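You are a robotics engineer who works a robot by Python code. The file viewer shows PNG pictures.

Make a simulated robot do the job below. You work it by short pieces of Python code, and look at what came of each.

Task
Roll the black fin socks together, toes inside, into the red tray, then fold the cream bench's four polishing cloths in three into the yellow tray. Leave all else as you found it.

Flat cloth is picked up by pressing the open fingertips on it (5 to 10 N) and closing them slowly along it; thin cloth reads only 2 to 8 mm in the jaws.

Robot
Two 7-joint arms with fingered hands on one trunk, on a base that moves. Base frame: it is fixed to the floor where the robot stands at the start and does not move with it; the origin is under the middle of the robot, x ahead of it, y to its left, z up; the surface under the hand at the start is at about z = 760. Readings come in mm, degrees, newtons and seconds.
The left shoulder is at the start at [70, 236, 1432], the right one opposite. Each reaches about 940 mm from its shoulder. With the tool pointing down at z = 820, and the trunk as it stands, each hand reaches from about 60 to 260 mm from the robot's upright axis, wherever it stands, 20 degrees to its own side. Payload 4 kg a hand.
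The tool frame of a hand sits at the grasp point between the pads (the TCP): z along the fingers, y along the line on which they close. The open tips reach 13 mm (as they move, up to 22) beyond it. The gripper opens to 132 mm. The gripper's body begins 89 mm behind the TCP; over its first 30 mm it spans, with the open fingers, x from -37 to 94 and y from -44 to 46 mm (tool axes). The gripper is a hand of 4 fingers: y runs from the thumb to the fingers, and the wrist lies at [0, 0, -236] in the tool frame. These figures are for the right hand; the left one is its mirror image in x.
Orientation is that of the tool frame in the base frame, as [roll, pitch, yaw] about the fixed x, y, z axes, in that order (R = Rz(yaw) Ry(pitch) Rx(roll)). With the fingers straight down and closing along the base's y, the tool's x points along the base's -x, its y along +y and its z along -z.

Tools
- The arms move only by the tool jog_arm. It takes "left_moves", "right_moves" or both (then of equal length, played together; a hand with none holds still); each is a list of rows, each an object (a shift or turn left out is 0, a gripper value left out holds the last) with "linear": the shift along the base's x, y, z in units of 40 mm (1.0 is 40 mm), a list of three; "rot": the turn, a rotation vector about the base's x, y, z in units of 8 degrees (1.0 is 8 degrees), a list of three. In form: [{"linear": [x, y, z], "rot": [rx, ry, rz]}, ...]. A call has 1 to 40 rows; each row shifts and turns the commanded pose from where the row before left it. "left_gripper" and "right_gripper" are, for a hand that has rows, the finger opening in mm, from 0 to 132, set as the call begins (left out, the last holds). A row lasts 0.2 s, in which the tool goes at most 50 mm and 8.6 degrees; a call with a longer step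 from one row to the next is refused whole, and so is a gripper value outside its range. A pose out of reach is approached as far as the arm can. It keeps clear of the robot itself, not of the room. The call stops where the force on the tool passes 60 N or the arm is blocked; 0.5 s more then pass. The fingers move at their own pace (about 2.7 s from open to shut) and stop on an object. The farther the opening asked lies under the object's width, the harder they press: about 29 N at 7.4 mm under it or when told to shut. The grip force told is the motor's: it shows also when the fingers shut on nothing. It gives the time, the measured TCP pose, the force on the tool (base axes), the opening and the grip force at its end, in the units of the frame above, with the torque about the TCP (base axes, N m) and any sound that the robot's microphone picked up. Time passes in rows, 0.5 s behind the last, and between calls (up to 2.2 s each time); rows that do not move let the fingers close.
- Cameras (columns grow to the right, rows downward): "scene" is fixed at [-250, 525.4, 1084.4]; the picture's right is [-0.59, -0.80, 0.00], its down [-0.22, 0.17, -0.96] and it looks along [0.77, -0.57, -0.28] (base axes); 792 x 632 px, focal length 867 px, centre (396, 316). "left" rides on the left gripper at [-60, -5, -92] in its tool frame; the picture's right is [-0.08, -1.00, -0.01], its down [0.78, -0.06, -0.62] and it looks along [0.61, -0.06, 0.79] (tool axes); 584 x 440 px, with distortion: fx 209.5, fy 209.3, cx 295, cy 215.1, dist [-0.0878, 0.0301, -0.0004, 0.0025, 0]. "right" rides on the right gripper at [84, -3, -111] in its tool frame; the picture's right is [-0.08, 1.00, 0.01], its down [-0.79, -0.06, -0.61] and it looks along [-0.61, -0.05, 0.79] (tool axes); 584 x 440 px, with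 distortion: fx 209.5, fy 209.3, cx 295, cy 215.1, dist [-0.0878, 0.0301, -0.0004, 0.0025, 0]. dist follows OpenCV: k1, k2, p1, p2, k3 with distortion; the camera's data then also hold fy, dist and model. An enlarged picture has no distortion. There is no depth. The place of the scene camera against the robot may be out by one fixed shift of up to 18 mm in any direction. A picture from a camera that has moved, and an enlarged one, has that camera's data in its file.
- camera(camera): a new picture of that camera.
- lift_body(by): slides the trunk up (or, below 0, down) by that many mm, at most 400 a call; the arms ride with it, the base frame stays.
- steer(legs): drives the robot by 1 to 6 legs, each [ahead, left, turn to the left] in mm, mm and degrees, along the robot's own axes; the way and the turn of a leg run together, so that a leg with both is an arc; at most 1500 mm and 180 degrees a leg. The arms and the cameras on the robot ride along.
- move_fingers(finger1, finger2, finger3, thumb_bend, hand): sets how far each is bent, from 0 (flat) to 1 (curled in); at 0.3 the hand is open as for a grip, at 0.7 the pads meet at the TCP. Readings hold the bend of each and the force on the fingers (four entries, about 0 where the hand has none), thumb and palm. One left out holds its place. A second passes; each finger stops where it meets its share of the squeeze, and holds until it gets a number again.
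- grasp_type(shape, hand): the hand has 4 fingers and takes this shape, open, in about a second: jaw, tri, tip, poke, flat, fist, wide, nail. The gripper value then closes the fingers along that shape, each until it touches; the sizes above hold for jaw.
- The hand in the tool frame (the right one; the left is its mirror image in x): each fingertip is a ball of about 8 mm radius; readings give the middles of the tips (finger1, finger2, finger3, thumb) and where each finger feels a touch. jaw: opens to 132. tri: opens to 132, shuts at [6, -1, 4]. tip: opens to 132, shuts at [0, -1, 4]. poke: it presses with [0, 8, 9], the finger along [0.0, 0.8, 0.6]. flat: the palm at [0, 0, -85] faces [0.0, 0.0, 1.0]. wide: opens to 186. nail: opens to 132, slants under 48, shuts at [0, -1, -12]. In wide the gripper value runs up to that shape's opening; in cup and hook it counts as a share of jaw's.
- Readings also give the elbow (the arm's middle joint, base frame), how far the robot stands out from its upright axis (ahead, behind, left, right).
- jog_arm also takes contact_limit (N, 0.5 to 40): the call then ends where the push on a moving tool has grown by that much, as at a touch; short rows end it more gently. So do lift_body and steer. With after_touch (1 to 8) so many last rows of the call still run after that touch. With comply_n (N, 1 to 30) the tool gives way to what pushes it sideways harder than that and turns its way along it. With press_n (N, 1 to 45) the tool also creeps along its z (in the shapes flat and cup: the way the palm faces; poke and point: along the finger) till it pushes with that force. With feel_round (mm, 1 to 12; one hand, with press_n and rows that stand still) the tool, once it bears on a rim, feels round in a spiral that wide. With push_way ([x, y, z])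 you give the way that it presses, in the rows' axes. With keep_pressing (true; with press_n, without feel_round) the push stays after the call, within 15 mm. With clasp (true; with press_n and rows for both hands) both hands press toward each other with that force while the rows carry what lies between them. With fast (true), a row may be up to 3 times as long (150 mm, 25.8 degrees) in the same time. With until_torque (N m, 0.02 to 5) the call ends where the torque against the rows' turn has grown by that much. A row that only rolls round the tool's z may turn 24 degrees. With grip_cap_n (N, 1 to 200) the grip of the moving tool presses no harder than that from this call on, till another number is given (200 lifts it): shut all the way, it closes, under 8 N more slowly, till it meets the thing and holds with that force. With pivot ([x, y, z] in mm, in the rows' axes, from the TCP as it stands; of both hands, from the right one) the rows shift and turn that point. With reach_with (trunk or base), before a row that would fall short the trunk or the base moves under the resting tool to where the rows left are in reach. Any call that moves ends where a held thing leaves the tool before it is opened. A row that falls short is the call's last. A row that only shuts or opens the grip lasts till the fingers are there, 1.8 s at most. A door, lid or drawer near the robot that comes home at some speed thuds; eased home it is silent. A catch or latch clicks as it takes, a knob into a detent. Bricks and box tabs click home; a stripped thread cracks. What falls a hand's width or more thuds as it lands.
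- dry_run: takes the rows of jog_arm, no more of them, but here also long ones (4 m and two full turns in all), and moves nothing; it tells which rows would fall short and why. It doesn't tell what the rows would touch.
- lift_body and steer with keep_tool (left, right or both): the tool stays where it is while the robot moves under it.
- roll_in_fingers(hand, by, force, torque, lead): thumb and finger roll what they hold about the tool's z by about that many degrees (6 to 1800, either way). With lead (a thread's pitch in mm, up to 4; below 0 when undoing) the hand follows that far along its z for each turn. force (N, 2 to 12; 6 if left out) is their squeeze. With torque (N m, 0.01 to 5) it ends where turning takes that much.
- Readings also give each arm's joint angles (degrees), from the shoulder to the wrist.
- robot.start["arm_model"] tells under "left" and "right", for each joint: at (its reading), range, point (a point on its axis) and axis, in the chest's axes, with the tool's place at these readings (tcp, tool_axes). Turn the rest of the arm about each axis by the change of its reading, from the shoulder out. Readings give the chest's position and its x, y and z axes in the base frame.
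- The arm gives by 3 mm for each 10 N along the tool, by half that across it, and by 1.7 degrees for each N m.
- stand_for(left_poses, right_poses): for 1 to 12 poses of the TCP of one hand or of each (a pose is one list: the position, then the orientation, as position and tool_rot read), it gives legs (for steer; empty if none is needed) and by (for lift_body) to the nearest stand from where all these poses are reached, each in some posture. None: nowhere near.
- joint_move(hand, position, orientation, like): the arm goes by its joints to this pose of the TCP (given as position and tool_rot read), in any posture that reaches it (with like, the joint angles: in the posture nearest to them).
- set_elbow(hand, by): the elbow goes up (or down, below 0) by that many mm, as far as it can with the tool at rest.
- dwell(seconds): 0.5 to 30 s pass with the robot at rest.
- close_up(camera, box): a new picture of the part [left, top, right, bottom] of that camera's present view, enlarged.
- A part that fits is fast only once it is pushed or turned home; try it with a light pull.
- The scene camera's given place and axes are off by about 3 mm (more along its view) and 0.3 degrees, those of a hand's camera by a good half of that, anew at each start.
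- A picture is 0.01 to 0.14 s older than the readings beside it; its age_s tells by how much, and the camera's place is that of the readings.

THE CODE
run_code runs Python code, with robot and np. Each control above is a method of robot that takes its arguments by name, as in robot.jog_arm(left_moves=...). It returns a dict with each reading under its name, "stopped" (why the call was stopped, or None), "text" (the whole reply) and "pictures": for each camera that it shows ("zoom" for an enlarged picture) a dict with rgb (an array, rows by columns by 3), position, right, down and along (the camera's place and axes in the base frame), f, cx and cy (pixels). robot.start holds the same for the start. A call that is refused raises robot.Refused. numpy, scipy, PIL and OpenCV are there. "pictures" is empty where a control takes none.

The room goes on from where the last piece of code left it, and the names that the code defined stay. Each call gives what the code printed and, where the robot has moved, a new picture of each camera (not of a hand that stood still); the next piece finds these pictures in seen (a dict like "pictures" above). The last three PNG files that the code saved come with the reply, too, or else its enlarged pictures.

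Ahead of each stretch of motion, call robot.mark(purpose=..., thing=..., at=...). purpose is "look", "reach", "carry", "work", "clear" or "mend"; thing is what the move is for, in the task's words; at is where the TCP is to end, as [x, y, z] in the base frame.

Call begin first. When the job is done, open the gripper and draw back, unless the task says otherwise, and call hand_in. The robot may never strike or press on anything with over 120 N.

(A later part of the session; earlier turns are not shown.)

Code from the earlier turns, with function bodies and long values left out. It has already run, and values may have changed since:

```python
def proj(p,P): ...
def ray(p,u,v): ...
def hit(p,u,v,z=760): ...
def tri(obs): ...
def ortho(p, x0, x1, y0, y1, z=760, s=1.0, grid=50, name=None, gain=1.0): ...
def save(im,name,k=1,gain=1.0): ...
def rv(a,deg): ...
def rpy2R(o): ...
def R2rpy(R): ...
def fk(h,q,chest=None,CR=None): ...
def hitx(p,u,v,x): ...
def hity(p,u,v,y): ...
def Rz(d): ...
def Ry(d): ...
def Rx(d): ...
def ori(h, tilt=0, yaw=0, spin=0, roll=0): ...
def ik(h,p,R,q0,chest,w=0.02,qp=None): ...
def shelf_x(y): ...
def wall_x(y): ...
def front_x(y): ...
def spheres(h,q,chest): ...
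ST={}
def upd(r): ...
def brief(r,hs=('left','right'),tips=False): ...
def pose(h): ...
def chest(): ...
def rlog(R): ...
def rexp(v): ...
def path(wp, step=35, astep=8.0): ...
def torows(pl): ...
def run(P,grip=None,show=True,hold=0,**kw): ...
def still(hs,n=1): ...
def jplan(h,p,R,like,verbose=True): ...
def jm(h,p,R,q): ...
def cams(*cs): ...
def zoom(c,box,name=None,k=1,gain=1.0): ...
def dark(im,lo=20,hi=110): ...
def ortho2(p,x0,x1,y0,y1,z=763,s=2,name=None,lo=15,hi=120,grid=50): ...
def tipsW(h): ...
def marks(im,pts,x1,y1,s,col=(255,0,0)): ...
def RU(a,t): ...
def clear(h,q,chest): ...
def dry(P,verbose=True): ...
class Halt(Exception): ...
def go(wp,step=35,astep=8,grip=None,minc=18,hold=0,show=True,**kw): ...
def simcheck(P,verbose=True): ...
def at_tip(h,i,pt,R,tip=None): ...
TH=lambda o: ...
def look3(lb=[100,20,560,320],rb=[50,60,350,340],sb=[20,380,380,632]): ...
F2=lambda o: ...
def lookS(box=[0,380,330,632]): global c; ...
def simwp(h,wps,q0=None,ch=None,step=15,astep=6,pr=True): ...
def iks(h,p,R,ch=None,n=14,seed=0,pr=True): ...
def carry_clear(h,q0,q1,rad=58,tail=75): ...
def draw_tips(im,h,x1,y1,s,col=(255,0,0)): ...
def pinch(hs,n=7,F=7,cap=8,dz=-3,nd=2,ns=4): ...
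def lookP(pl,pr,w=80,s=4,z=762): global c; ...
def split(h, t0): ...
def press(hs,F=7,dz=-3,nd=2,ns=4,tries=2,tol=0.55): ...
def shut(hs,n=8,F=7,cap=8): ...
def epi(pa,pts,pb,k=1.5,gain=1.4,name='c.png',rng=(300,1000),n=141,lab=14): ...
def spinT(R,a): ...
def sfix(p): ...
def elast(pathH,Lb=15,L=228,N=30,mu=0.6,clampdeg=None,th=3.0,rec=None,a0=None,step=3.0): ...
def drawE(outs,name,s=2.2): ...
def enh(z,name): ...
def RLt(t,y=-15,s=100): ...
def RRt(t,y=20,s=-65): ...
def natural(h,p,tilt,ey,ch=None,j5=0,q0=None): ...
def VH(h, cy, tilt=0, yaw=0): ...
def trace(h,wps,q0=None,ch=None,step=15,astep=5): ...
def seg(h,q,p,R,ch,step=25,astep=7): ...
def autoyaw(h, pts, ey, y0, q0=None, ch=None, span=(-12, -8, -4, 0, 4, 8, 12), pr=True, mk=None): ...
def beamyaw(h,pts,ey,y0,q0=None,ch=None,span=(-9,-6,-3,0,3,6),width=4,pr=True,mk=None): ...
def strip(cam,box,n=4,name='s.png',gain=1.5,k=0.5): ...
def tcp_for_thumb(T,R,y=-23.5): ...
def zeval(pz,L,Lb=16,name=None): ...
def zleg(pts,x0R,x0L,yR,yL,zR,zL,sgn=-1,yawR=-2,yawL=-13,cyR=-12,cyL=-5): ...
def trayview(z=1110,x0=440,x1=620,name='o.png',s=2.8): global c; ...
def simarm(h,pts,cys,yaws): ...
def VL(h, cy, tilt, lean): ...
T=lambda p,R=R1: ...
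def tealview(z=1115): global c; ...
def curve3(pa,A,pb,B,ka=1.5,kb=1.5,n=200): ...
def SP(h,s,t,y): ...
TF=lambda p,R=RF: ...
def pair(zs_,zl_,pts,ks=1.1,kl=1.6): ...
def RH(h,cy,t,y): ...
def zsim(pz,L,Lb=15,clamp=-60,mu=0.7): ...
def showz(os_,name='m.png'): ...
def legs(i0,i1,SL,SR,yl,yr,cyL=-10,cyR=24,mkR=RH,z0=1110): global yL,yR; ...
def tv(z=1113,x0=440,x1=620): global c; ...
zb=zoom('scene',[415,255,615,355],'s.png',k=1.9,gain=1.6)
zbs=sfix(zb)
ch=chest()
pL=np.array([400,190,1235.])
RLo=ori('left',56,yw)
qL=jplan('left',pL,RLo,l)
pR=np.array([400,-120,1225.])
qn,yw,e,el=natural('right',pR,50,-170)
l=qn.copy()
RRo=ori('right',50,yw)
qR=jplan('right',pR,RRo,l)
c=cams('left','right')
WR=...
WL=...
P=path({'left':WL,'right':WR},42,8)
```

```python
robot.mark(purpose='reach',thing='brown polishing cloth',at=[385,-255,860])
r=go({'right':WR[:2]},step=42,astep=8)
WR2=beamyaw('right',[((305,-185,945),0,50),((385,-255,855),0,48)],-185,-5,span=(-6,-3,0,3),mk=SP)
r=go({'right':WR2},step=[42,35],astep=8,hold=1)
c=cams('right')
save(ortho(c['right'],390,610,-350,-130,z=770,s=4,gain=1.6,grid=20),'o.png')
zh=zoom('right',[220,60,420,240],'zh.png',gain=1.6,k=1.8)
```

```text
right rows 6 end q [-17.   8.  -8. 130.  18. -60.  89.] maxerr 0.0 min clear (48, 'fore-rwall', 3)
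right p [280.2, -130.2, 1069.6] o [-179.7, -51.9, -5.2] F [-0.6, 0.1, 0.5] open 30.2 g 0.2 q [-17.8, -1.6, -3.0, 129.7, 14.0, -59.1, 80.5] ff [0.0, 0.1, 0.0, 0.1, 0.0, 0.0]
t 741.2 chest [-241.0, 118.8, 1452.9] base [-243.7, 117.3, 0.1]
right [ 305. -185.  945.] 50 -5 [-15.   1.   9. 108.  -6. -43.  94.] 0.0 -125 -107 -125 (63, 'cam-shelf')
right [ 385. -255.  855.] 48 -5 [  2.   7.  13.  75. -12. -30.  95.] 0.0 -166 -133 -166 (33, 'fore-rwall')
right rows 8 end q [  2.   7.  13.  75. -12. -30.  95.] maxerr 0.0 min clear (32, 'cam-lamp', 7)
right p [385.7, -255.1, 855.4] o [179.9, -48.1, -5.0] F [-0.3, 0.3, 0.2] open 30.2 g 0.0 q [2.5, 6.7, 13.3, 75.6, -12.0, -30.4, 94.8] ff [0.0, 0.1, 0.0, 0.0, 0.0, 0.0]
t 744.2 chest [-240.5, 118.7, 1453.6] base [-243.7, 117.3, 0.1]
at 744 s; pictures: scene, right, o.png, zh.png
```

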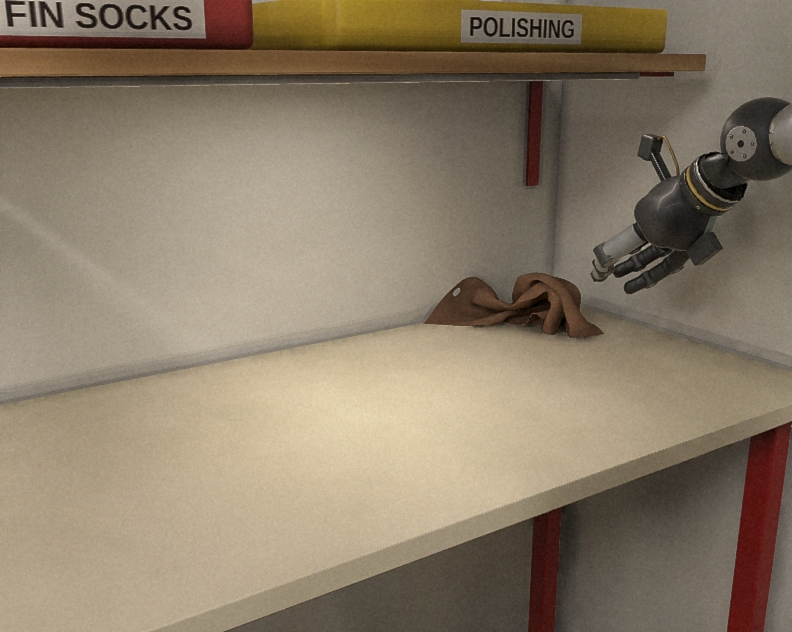

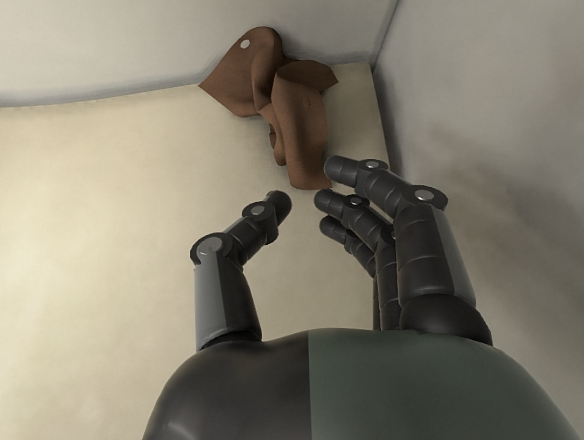

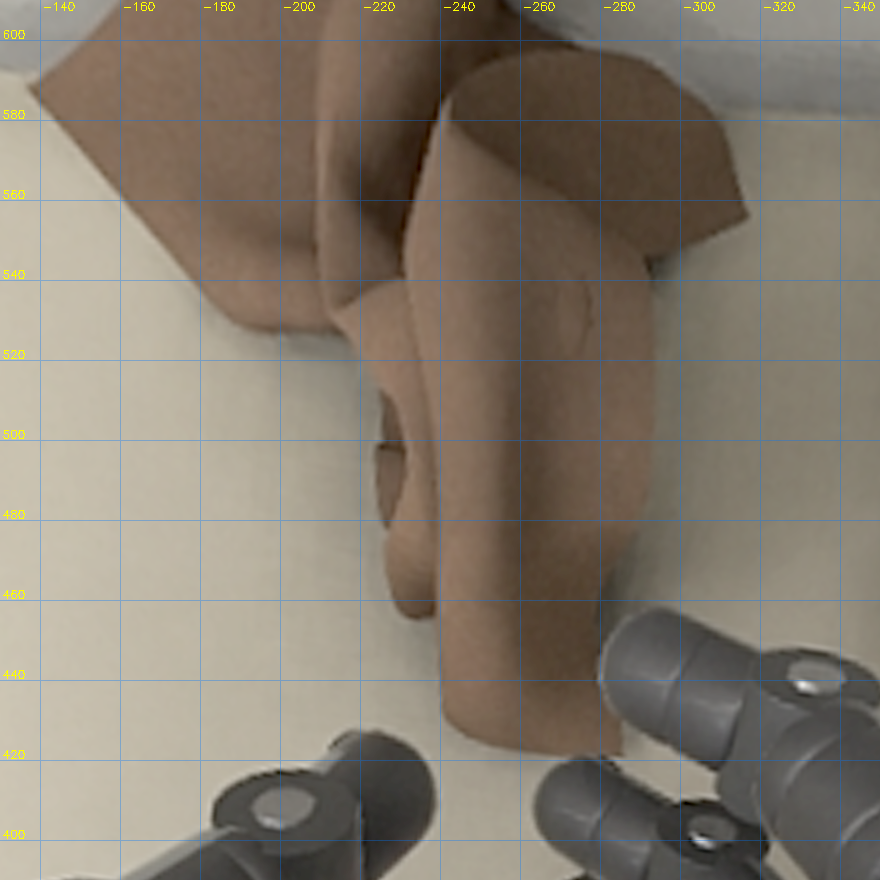

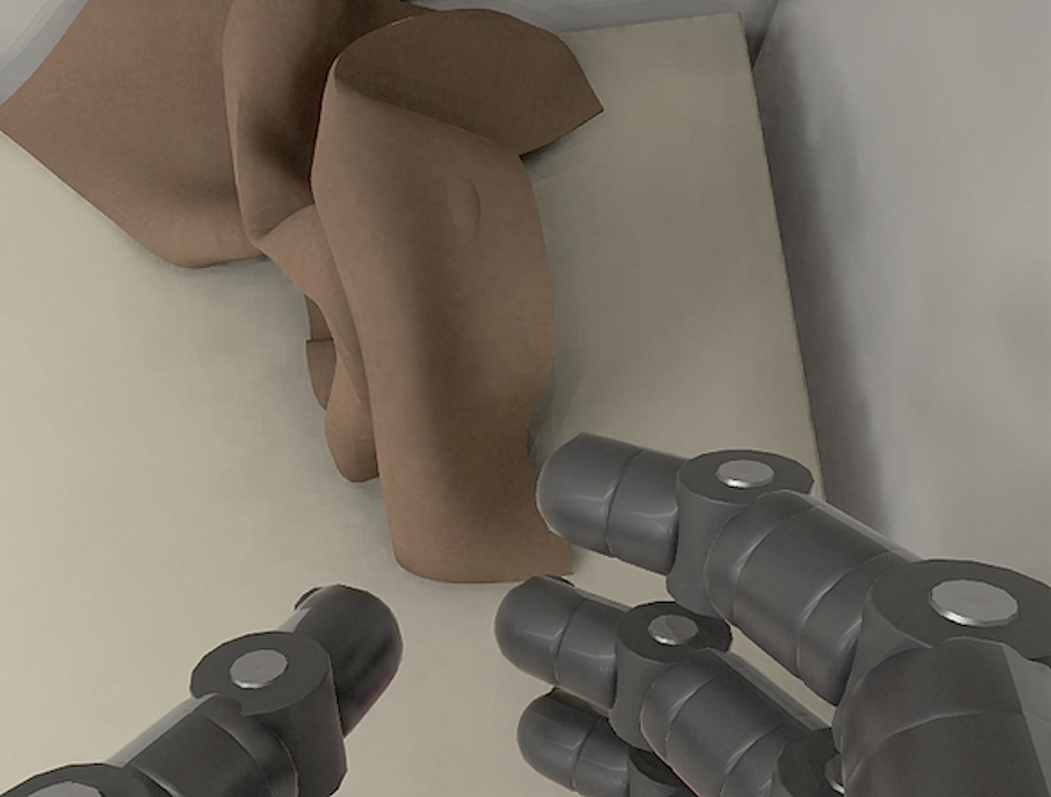

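```python
print(tri([(zbs,1422/1.9,817/1.9),(zh,571/1.8,573/1.8)]))
print('right edge'); E=curve3(zbs,[(1400,793),(1375,770),(1340,745),(1300,725),(1270,690),(1240,650),(1248,560),(1240,495),(1200,445)],zh,[(573,580),(571,573),(567,540),(545,490),(527,445),(535,410),(553,360),(555,300),(545,240),(522,157)],ka=1.9,kb=1.8)
print('lower edge'); E=curve3(zbs,[(1350,830),(1280,835),(1220,845),(1180,848)],zh,[(571,573),(520,581),(460,582),(420,578),(398,562),(395,540)],ka=1.9,kb=1.8)
print('left ridge'); E=curve3(zbs,[(1160,780),(1130,680),(1105,580),(1070,500),(1000,440)],zh,[(400,565),(392,520),(380,460),(368,380),(345,290),(320,220),(312,170)],ka=1.9,kb=1.8)
```

```text
(array([ 421.7, -286.5,  764.8]), [0.46142568058678063, 0.46142568058686856])
right edge
[ 426. -286.  768.] 0.1
[ 431. -285.  771.] 0.1
[ 437. -283.  774.] 0.1
[ 443. -281.  776.] 0.0
[ 448. -279.  781.] 0.1
[ 456. -280.  786.] 0.1
[ 457. -282.  801.] 0.0
[ 462. -284.  811.] 0.1
[ 472. -285.  818.] 0.1
lower edge
[ 422. -270.  765.] 0.0
[ 424. -255.  767.] 0.0
[ 428. -245.  766.] 0.0
[ 432. -241.  765.] 0.0
left ridge
[ 438. -241.  775.] 0.0
[ 445. -241.  790.] 0.0
[ 452. -242.  806.] 0.1
[ 461. -242.  817.] 0.0
[ 475. -240.  825.] 0.0
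at 744 s; pictures: none, as the robot has not moved
```

```python
RB=SP('right',-6,46,-9)
robot.mark(purpose='reach',thing='brown polishing cloth',at=[452,-261,800])
r=upd(robot.move_fingers(hand='right',finger1=0.52,finger2=0.52,finger3=0.52,thumb_bend=0.55))
r=go({'right':[((428,-259,826),RB),((452,-261,801),RB)]},step=[18,11],hold=1); print(tipsW('right').round())
zh=zoom('right',[220,100,400,260],'zh.png',gain=1.6,k=1.5)
z1=zoom('scene',[520,250,640,350],'s.png',k=1.2,gain=1.6)
```

```text
right rows 7 end q [ 21.   8.   7.  44.  -4. -19.  89.] maxerr 0.0 min clear (38, 'fore-rwall', 1)
right p [451.9, -261.1, 800.9] o [174.0, -45.6, -0.6] F [-0.2, 0.2, 0.4] open 60.1 g 0.1 q [20.4, 8.0, 8.2, 44.3, -4.6, -19.4, 87.9] ff [0.0, 0.0, 0.1, 0.1, 0.0, 0.0]
t 747.7 chest [-240.0, 118.6, 1453.6] base [-243.7, 117.3, 0.1]
[[ 468. -298.  816.]
 [ 453. -298.  800.]
 [ 437. -298.  784.]
 [ 458. -228.  795.]]
at 748 s; pictures: scene, right, zh.png, s.png
```

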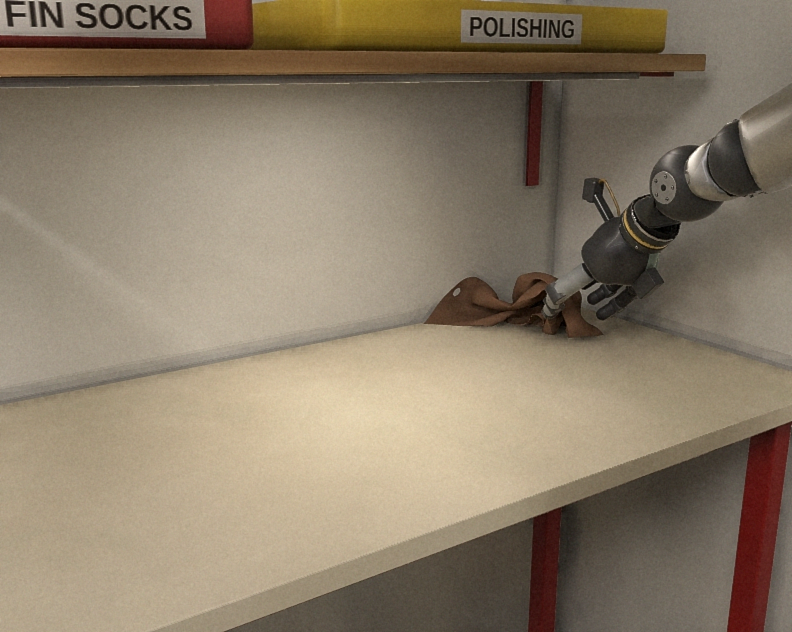

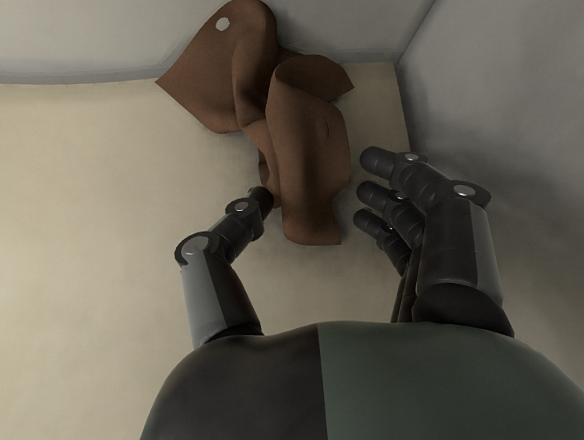

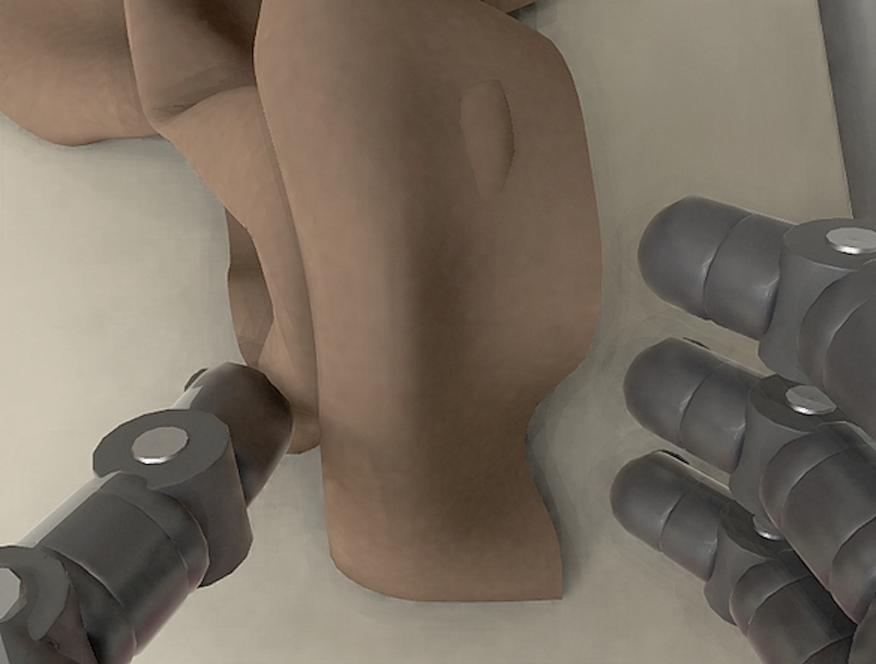

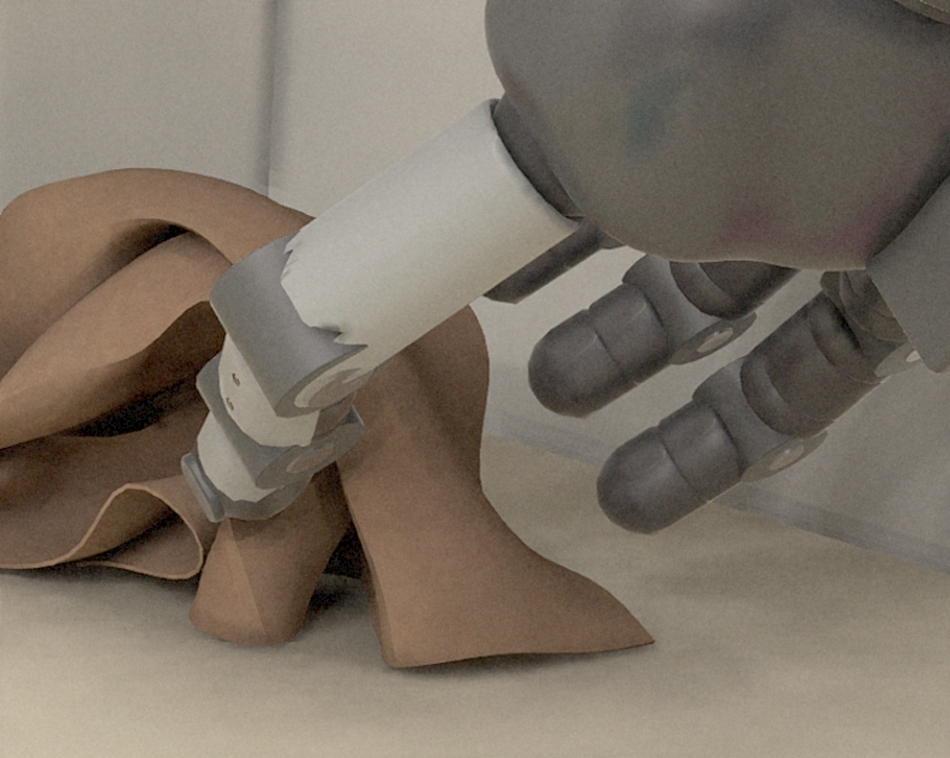

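```python
r=go({'right':[((459,-259,799),RB)]},step=8,show=False)
r=upd(robot.move_fingers(hand='right',finger1=0.66,finger2=0.77,finger3=0.60,thumb_bend=0.72)); r=upd(robot.dwell(seconds=1.0)); brief(r,['right'],tips=True)
robot.mark(purpose='carry',thing='brown polishing cloth',at=[420,-235,850])
r=go({'right':[((450,-255,822),RB),((420,-235,850),RB)]},step=[9,14],hold=1); print(ST['right_fingertips'])
zh=zoom('right',[220,100,400,260],'zh.png',gain=1.6,k=1.5)
z1=zoom('scene',[500,230,640,350],'s.png',k=1.2,gain=1.6)
```

```text
right p [458.4, -258.9, 799.4] o [173.7, -46.0, -0.4] F [-0.3, 0.4, 0.2] open 17.7 g 0.2 q [22.1, 7.9, 7.8, 41.5, -4.0, -17.8, 87.5] ff [0.0, 0.0, 0.0, 0.1, 0.0, 0.1]
   tips [[23.5, 14.6, 4.8], [-0.5, 9.8, 1.3], [-23.4, 24.4, 5.2], [0.1, -8.1, 2.8]] [0.66, 0.7, 0.6, 0.71] fingers
t 750.6 chest [-240.1, 118.7, 1453.7] base [-243.7, 117.3, 0.1]
right rows 7 end q [  9.   5.   8.  69.  -3. -32.  89.] maxerr 0.0 min clear (48, 'cam-lamp', 7)
right p [420.4, -234.6, 849.5] o [174.0, -45.4, -0.5] F [-0.4, 0.1, 0.2] open 18.1 g 0.1 q [8.8, 5.9, 7.0, 69.4, -3.0, -32.8, 89.9] ff [0.0, 0.0, 0.0, 0.1, 0.0, 0.0]
t 752.7 chest [-240.1, 118.5, 1453.2] base [-243.7, 117.3, 0.1]
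[[23.5, 14.6, 4.8], [-0.2, 9.0, 0.9], [-23.4, 24.4, 5.2], [-0.7, -8.4, 2.4]]
at 753 s; pictures: scene, right, zh.png, s.png
```

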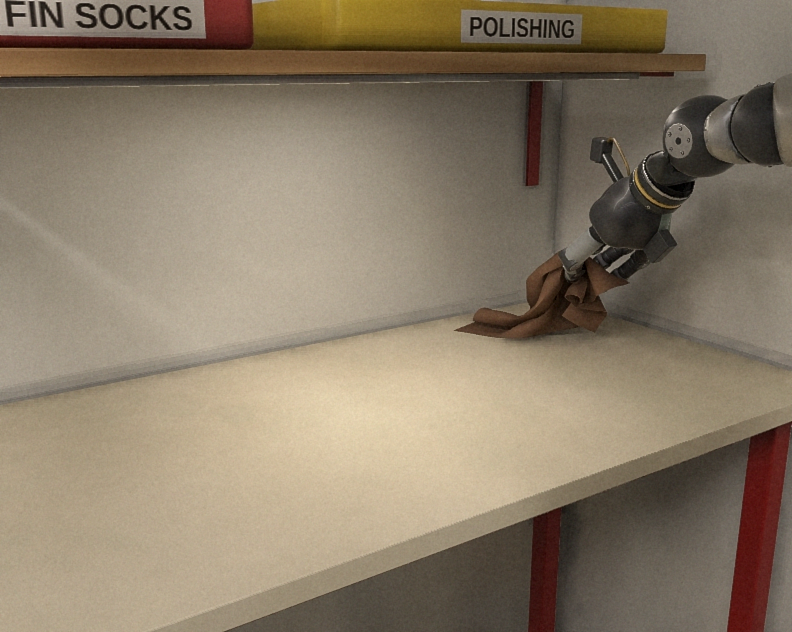

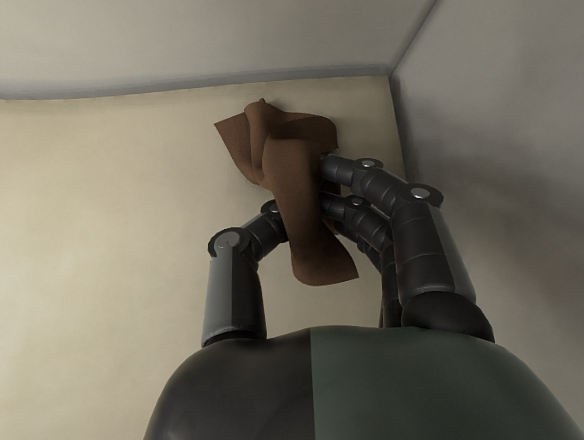

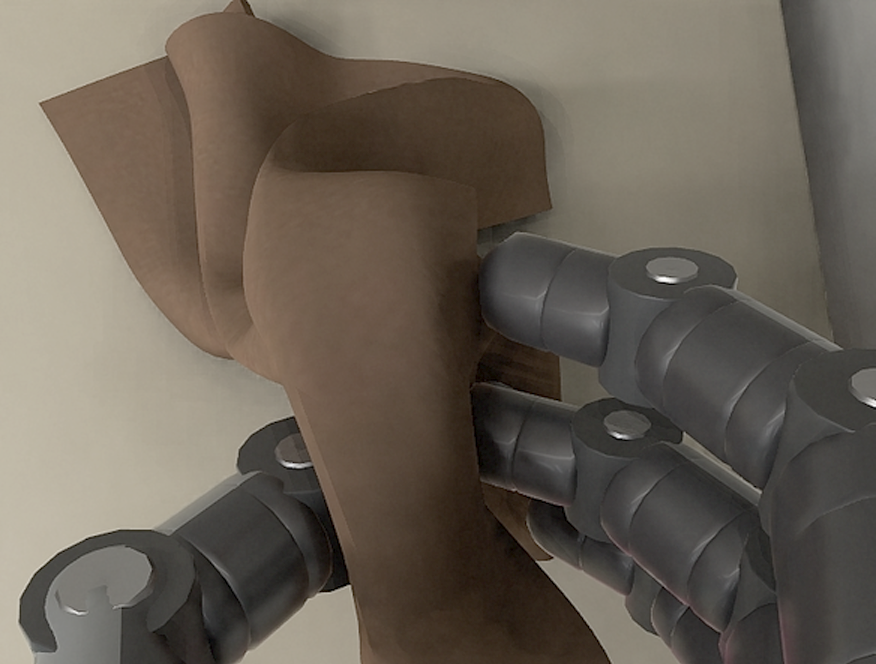

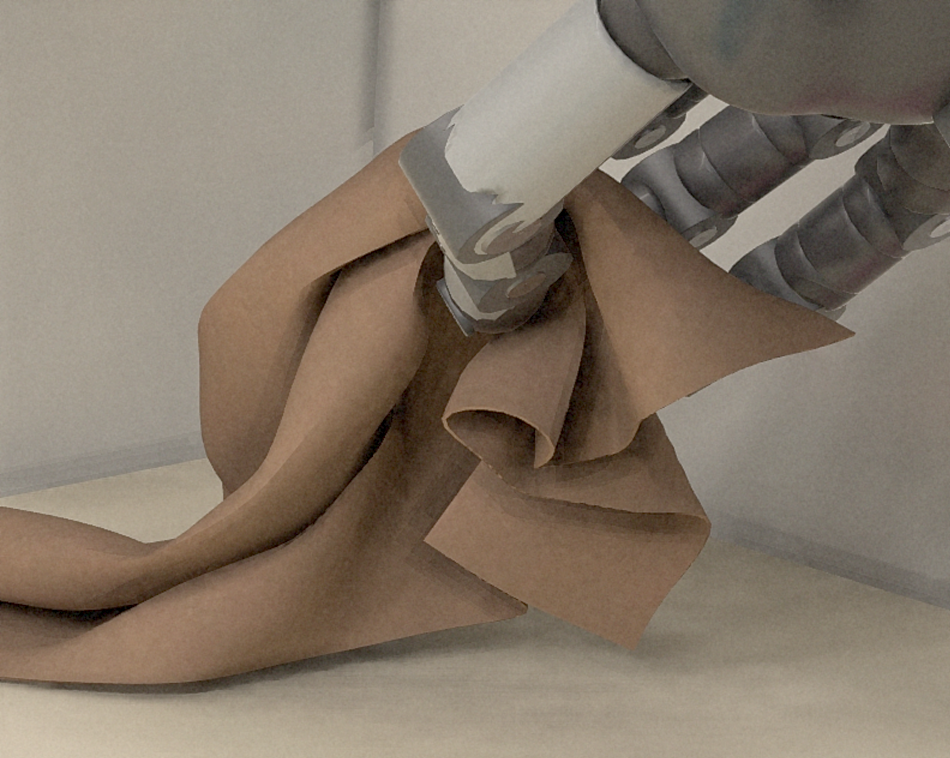

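```python
WR=beamyaw('right',[((350,-190,890),-4,48),((300,-125,950),-2,50),((272,-70,1020),0,53),((265,-35,1070),0,55)],-130,-9,span=(-3,0,3,6,9),mk=SP)
res=[]
for y1 in (-14,-18,-22,-26):
  for y2 in (-18,-24,-30,-36):
    for y3 in (-24,-32):
      W=[((325,195,1205),SP('left',0,62,y1)),((285,190,1110),SP('left',0,66,y2)),((258,180,1020),SP('left',0,66,y3)),((245,165,960),SP('left',0,66,-28))]
      T_=trace('left',W,step=42,astep=8); res.append((max(t[3] for t in T_),abs(T_[-1][0][4]),y1,y2,y3,T_[-1][0],max(t[1] for t in T_)))
res.sort(key=lambda x:x[0]+0.5*x[1])
for x in res[:6]: print(x)
```

```text
right [ 350. -190.  890.] 48 -9 [ -6.   2.   5.  92.   2. -38.  89.] 0.0 -150 -130 -130 (34, 'cam-shelf')
right [ 300. -125.  950.] 50 0 [-17.   0.   1. 110.  -2. -43.  89.] 0.0 -127 -119 -119 (71, 'cam-shelf')
right [ 272.  -70. 1020.] 53 6 [-22.  -1.  -3. 124.  -2. -49.  87.] 0.0 -116 -107 -107 (119, 'cam-tray')
right [ 265.  -35. 1070.] 55 12 [-22.  -1.  -5. 131.  -8. -54.  90.] 0.0 -109 -107 -109 (144, 'cam-tray')
(475, np.float64(1.0), -26, -30, -24, array([-19.,  16., -25., 108.,  -1., -18.,  95.]), np.float64(0.0))
(475, np.float64(2.0), -26, -30, -32, array([-20.,  15., -25., 108.,  -2., -18.,  95.]), np.float64(0.0))
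(476, np.float64(3.0), -26, -24, -24, array([-17.,  19., -29., 108.,   3., -18.,  98.]), np.float64(0.1))
(480, np.float64(7.0), -26, -18, -24, array([-15.,  23., -35., 108.,   7., -18., 102.]), np.float64(0.1))
(487, np.float64(2.0), -26, -24, -32, array([-18.,  19., -29., 108.,   2., -18.,  98.]), np.float64(0.1))
(487, np.float64(4.0), -26, -36, -24, array([-21.,  13., -23., 108.,  -4., -18.,  93.]), np.float64(0.0))
at 753 s; pictures: none, as the robot has not moved
```

```python
res=[]
for y1 in (-26,-32,-38):
  for t1 in (52,62,74):
    for y2 in (-30,-38):
      W=[((325,180,1205),SP('left',0,t1,y1)),((285,165,1110),SP('left',0,66,y2)),((258,160,1020),SP('left',0,66,-32)),((245,155,960),SP('left',0,66,-30))]
      T_=trace('left',W,step=42,astep=8); res.append((max(t[3] for t in T_),abs(T_[-1][0][4]),y1,t1,y2,T_[-1][0],max(t[1] for t in T_),[t[4] for t in T_]))
res.sort(key=lambda x:x[0]+0.5*x[1])
for x in res[:6]: print(x)
```

```text
(315, np.float64(26.0), -26, 52, -38, array([-25.,  -9.,  -2., 107., -26., -21.,  77.]), np.float64(6.7), [301, 310, 299, 299])
(360, np.float64(18.0), -26, 52, -30, array([-24.,  -0., -10., 107., -18., -20.,  84.]), np.float64(6.7), [301, 355, 360, 348])
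(438, np.float64(14.0), -32, 52, -38, array([-23.,   4., -14., 107., -14., -19.,  87.]), np.float64(5.2), [438, 424, 387, 373])
(444, np.float64(6.0), -32, 52, -30, array([-20.,  12., -22., 108.,  -6., -18.,  93.]), np.float64(5.2), [438, 433, 434, 417])
(446, np.float64(13.0), -38, 62, -30, array([-22.,   6., -15., 107., -13., -19.,  88.]), np.float64(0.0), [446, 391, 394, 380])
(446, np.float64(16.0), -38, 62, -38, array([-23.,   2., -12., 107., -16., -19.,  85.]), np.float64(0.0), [446, 411, 373, 360])
at 753 s; pictures: none, as the robot has not moved
```

```python
WL=[((325,180,1205),SP('left',0,62,-38)),((285,170,1110),SP('left',0,66,-32)),((258,170,1020),SP('left',0,66,-32)),((245,165,965),SP('left',0,66,-30))]
robot.mark(purpose='carry',thing='brown polishing cloth',at=[265,-35,1070])
r=go({'left':WL,'right':WR},step=26,astep=7,hold=8); print(ST['right_fingertips'])
zsA=zoom('scene',[440,130,700,420],'s.png',k=1.3,gain=1.6)
zlA=zoom('left',[300,0,584,260],'zl.png',gain=1.7,k=1.6)
zrA=zoom('right',[200,120,420,320],'zr.png',gain=1.8,k=1.6)
```

```text
left rows 15 end q [-23.   6. -14. 109. -15. -19.  89.] maxerr 0.0 min clear (38, 'fore-scenecam', 9)
right rows 15 end q [-22.  -1.  -5. 131.  -8. -54.  90.] maxerr 0.0 min clear (28, 'cam-lamp', 3)
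left p [244.8, 164.0, 965.2] o [-179.9, 66.0, 150.1] F [0.5, 0.4, 0.1] open 24.9 g 0.1 q [-23.5, 1.1, -9.5, 108.4, -18.9, -20.2, 85.3] ff [0.0, 0.1, 0.0, 0.0, 0.0, 0.0]
right p [264.3, -34.2, 1070.8] o [-179.9, -55.1, 12.0] F [-0.6, 0.6, 0.1] open 18.1 g 0.1 q [-21.5, -1.3, -4.7, 130.4, -8.6, -54.1, 89.9] ff [0.0, 0.0, 0.0, 0.0, 0.1, 0.1]
t 758.6 chest [-243.3, 119.2, 1453.3] base [-243.7, 117.3, 0.1]
[[23.5, 14.6, 4.8], [-0.2, 9.0, 0.9], [-23.4, 24.4, 5.2], [-0.7, -8.4, 2.4]]
at 760 s; pictures: scene, right, left, s.png, zl.png, zr.png
```

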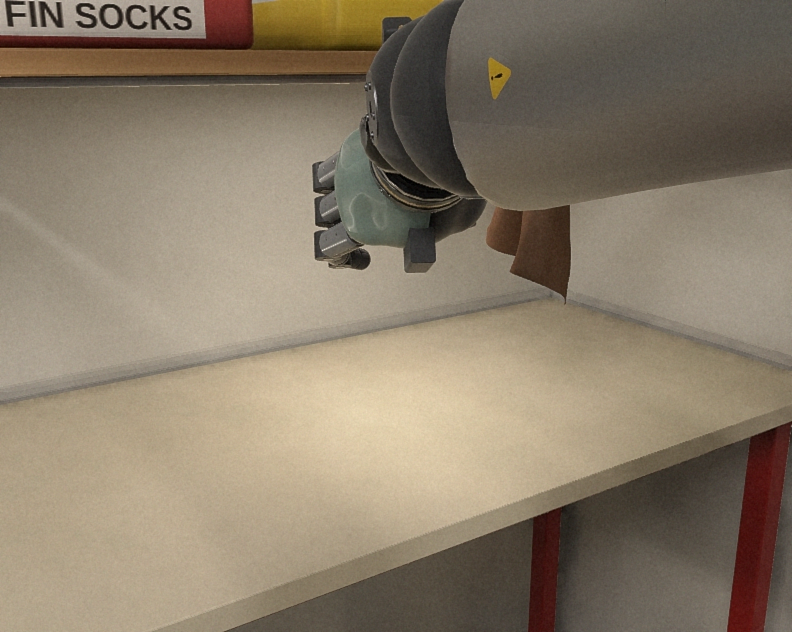

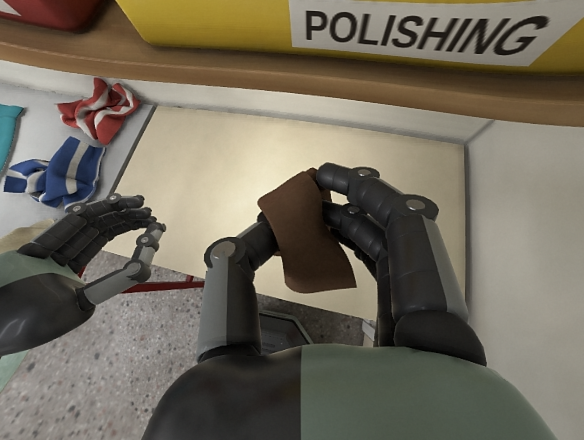

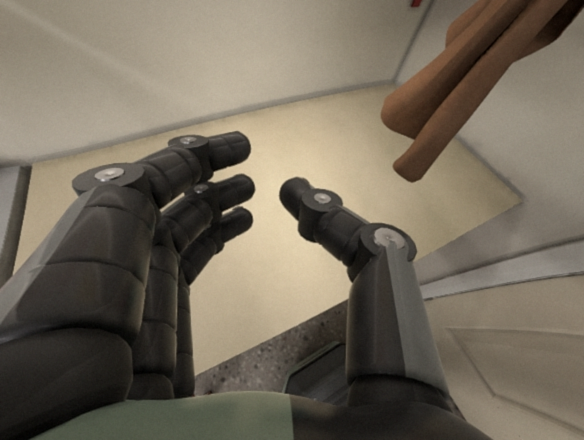

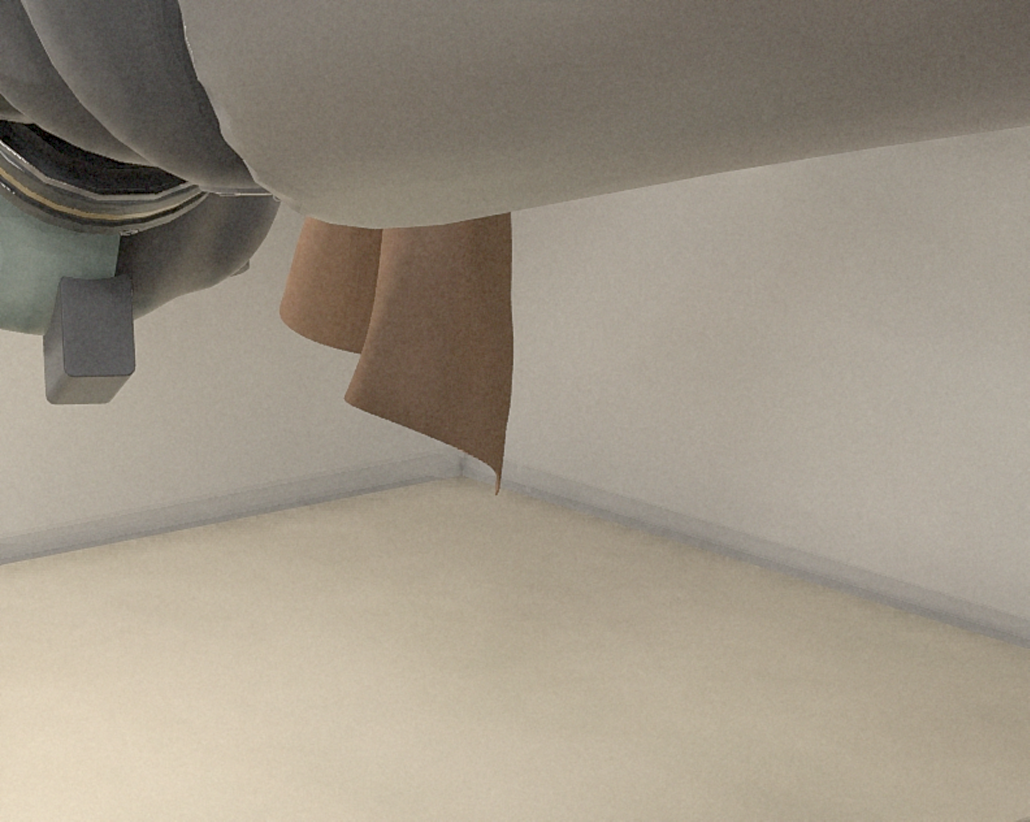

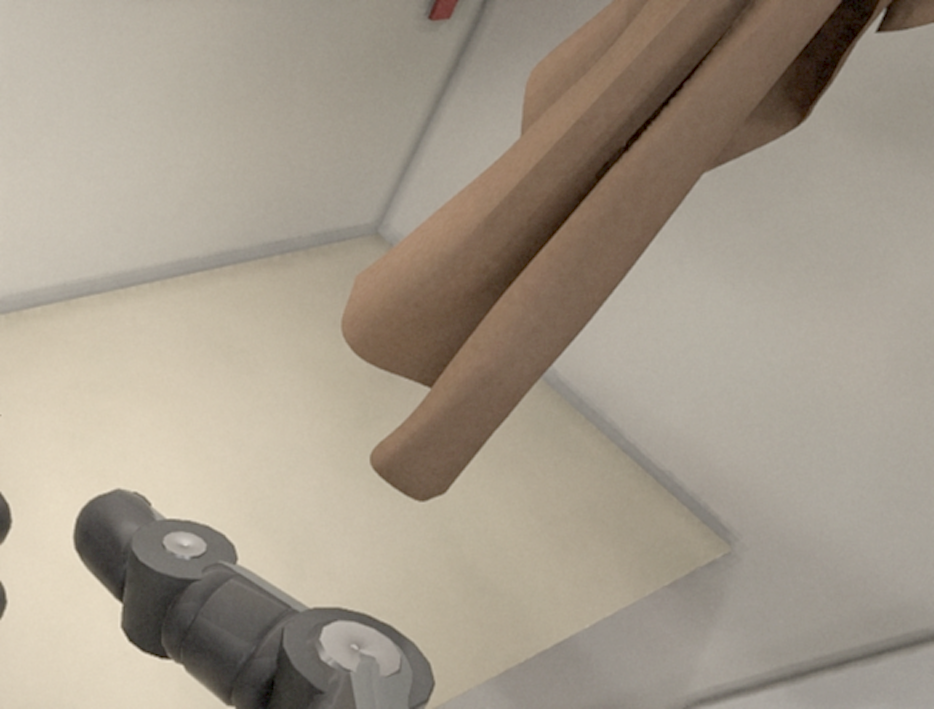

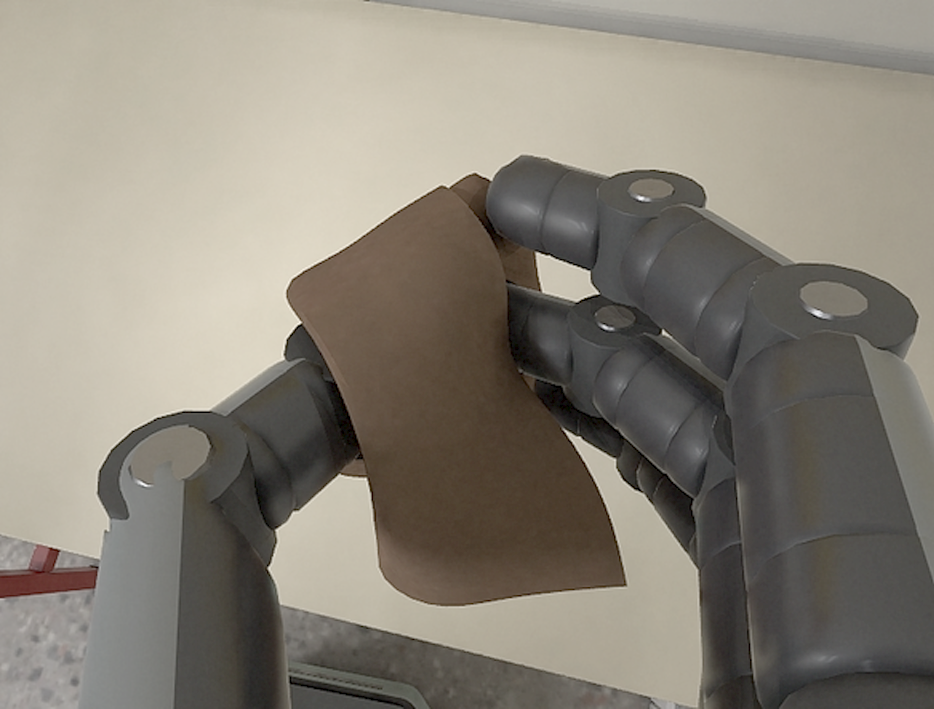

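```python
W=[((265,-33,1078),SP('right',s,52,y)) for s,y in ((30,9),(60,5),(92,0))]
print(trace('right',W))
robot.mark(purpose='work',thing='brown polishing cloth',at=[265,-33,1078])
r=go({'right':W},step=30,astep=6,hold=8); print(ST['right_fingertips'])
zsA=zoom('scene',[470,190,660,350],'s.png',k=1.3,gain=1.6)
zlA=zoom('left',[330,0,584,240],'zl.png',gain=1.7,k=1.6)
c=cams('right'); save(c['right']['rgb'],'zr.png',k=1.6,gain=1.6)
```

```text
[(array([-20.,  -9.,  -7., 131.,   5., -60., 103.]), np.float64(0.0), -95, -58, -58), (array([-20.,  -9., -14., 131.,  23., -58., 123.]), np.float64(0.0), -58, -55, -55), (array([-18.,  -9., -20., 130.,  40., -55., 146.]), np.float64(0.0), -54, -51, -51)]
right rows 18 end q [-18.  -9. -20. 130.  40. -55. 146.] maxerr 0.0 min clear (136, 'cam-tray', 6)
right p [265.9, -33.7, 1077.5] o [-128.2, 1.1, -91.4] F [-0.1, 0.0, -0.5] open 18.1 g 0.1 q [-17.1, -8.4, -20.9, 129.7, 42.2, -54.7, 145.3] ff [0.1, 0.0, 0.0, 0.0, 0.0, 0.1]
t 767.0 chest [-243.2, 119.5, 1453.4] base [-243.7, 117.3, 0.1]
[[23.5, 14.6, 4.8], [-0.2, 9.0, 0.9], [-23.4, 24.4, 5.2], [-0.7, -8.4, 2.4]]
at 769 s; pictures: scene, right, s.png, zl.png, zr.png
```

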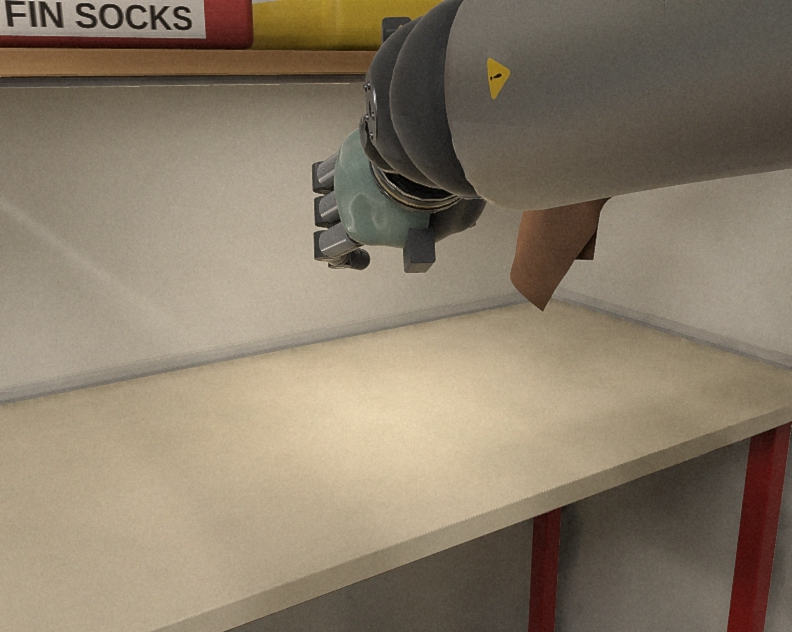

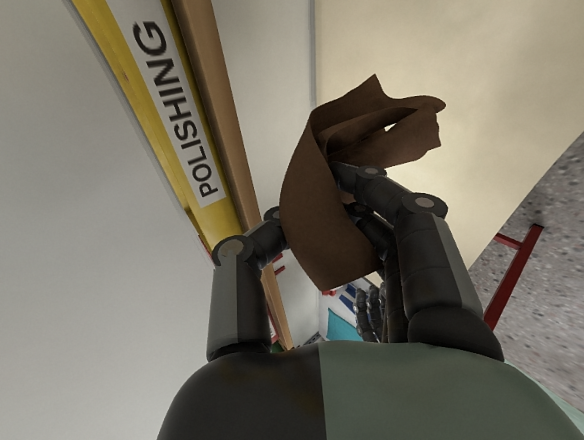

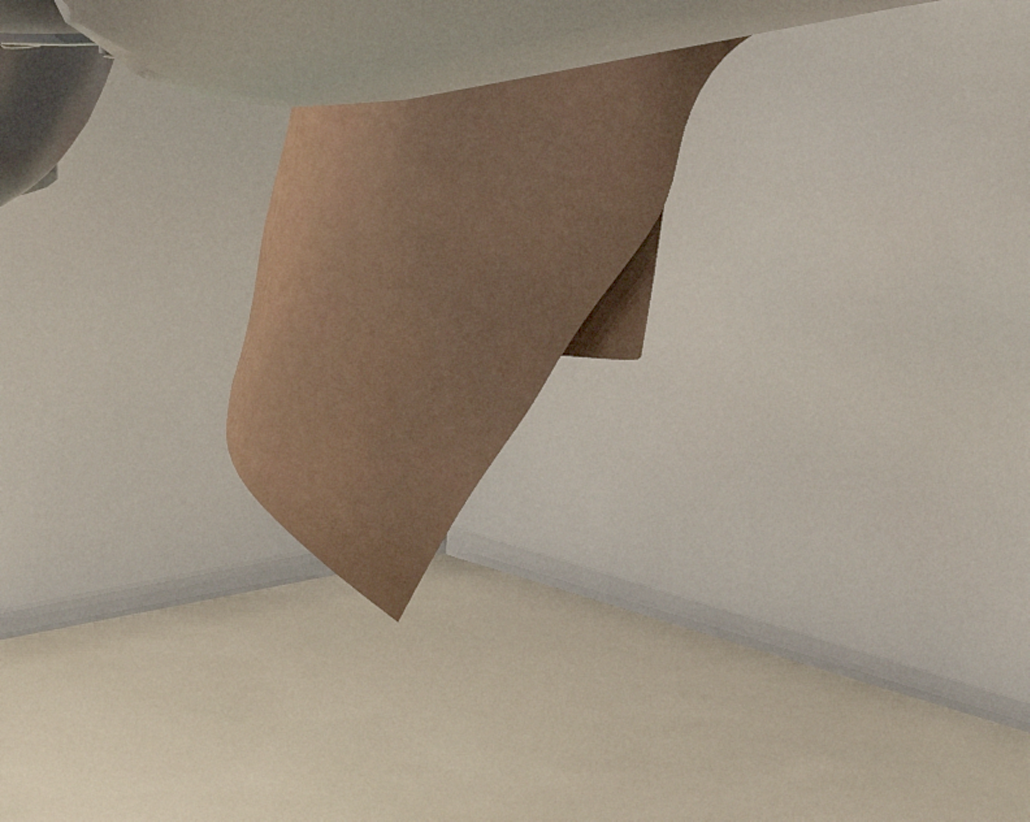

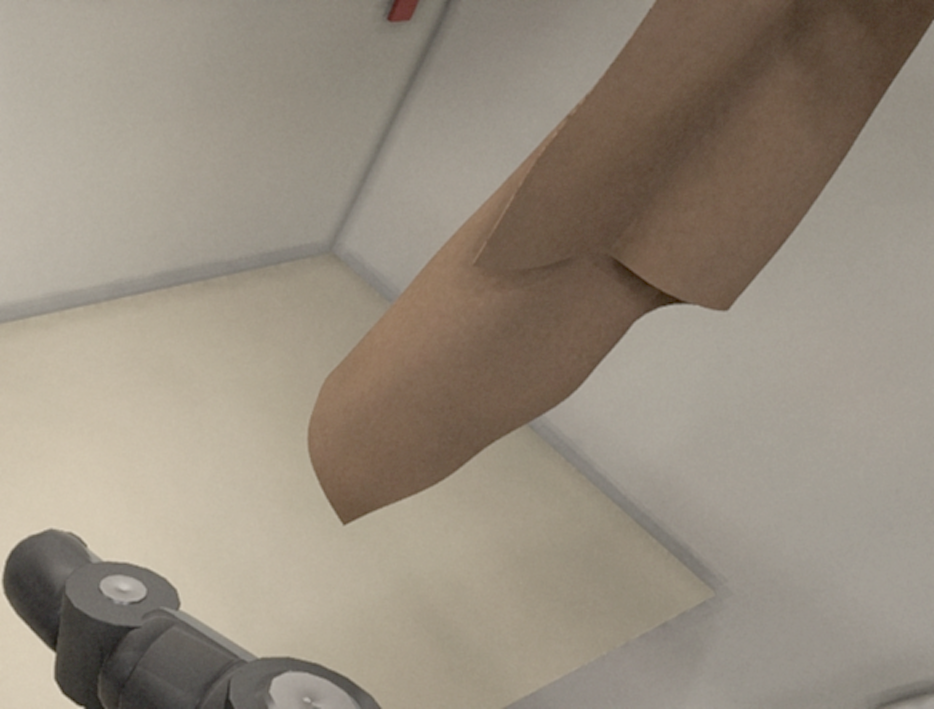

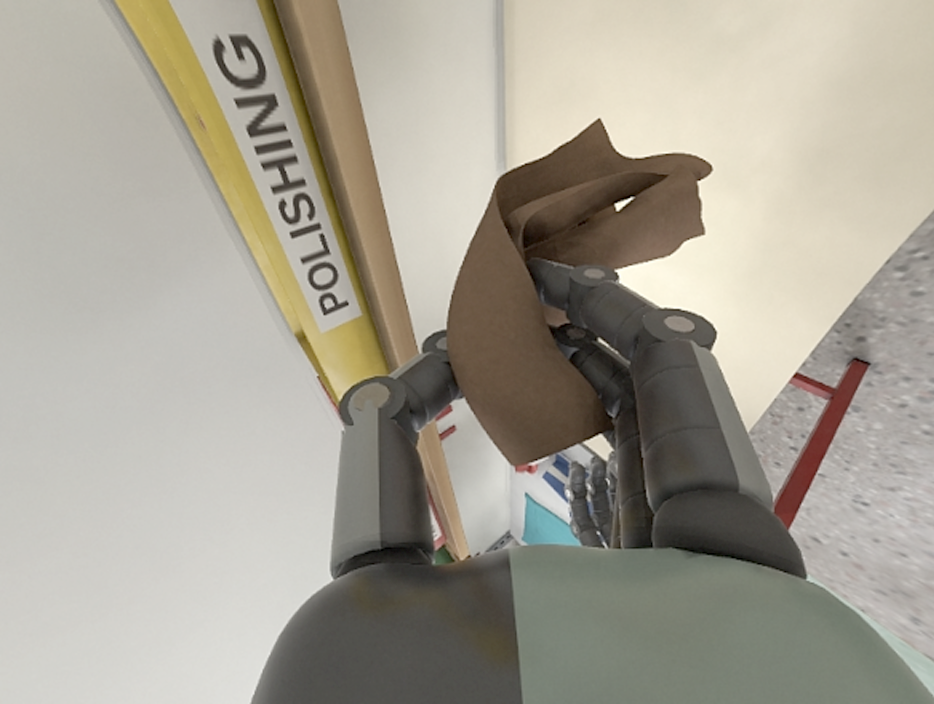

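```python
zsA=zoom('scene',[490,220,610,330],'s.png',k=1.1,gain=1.6)
zlA=zoom('left',[400,80,520,190],'zl.png',gain=1.7,k=1.5)
```

```text
at 772 s; pictures: s.png, zl.png
```

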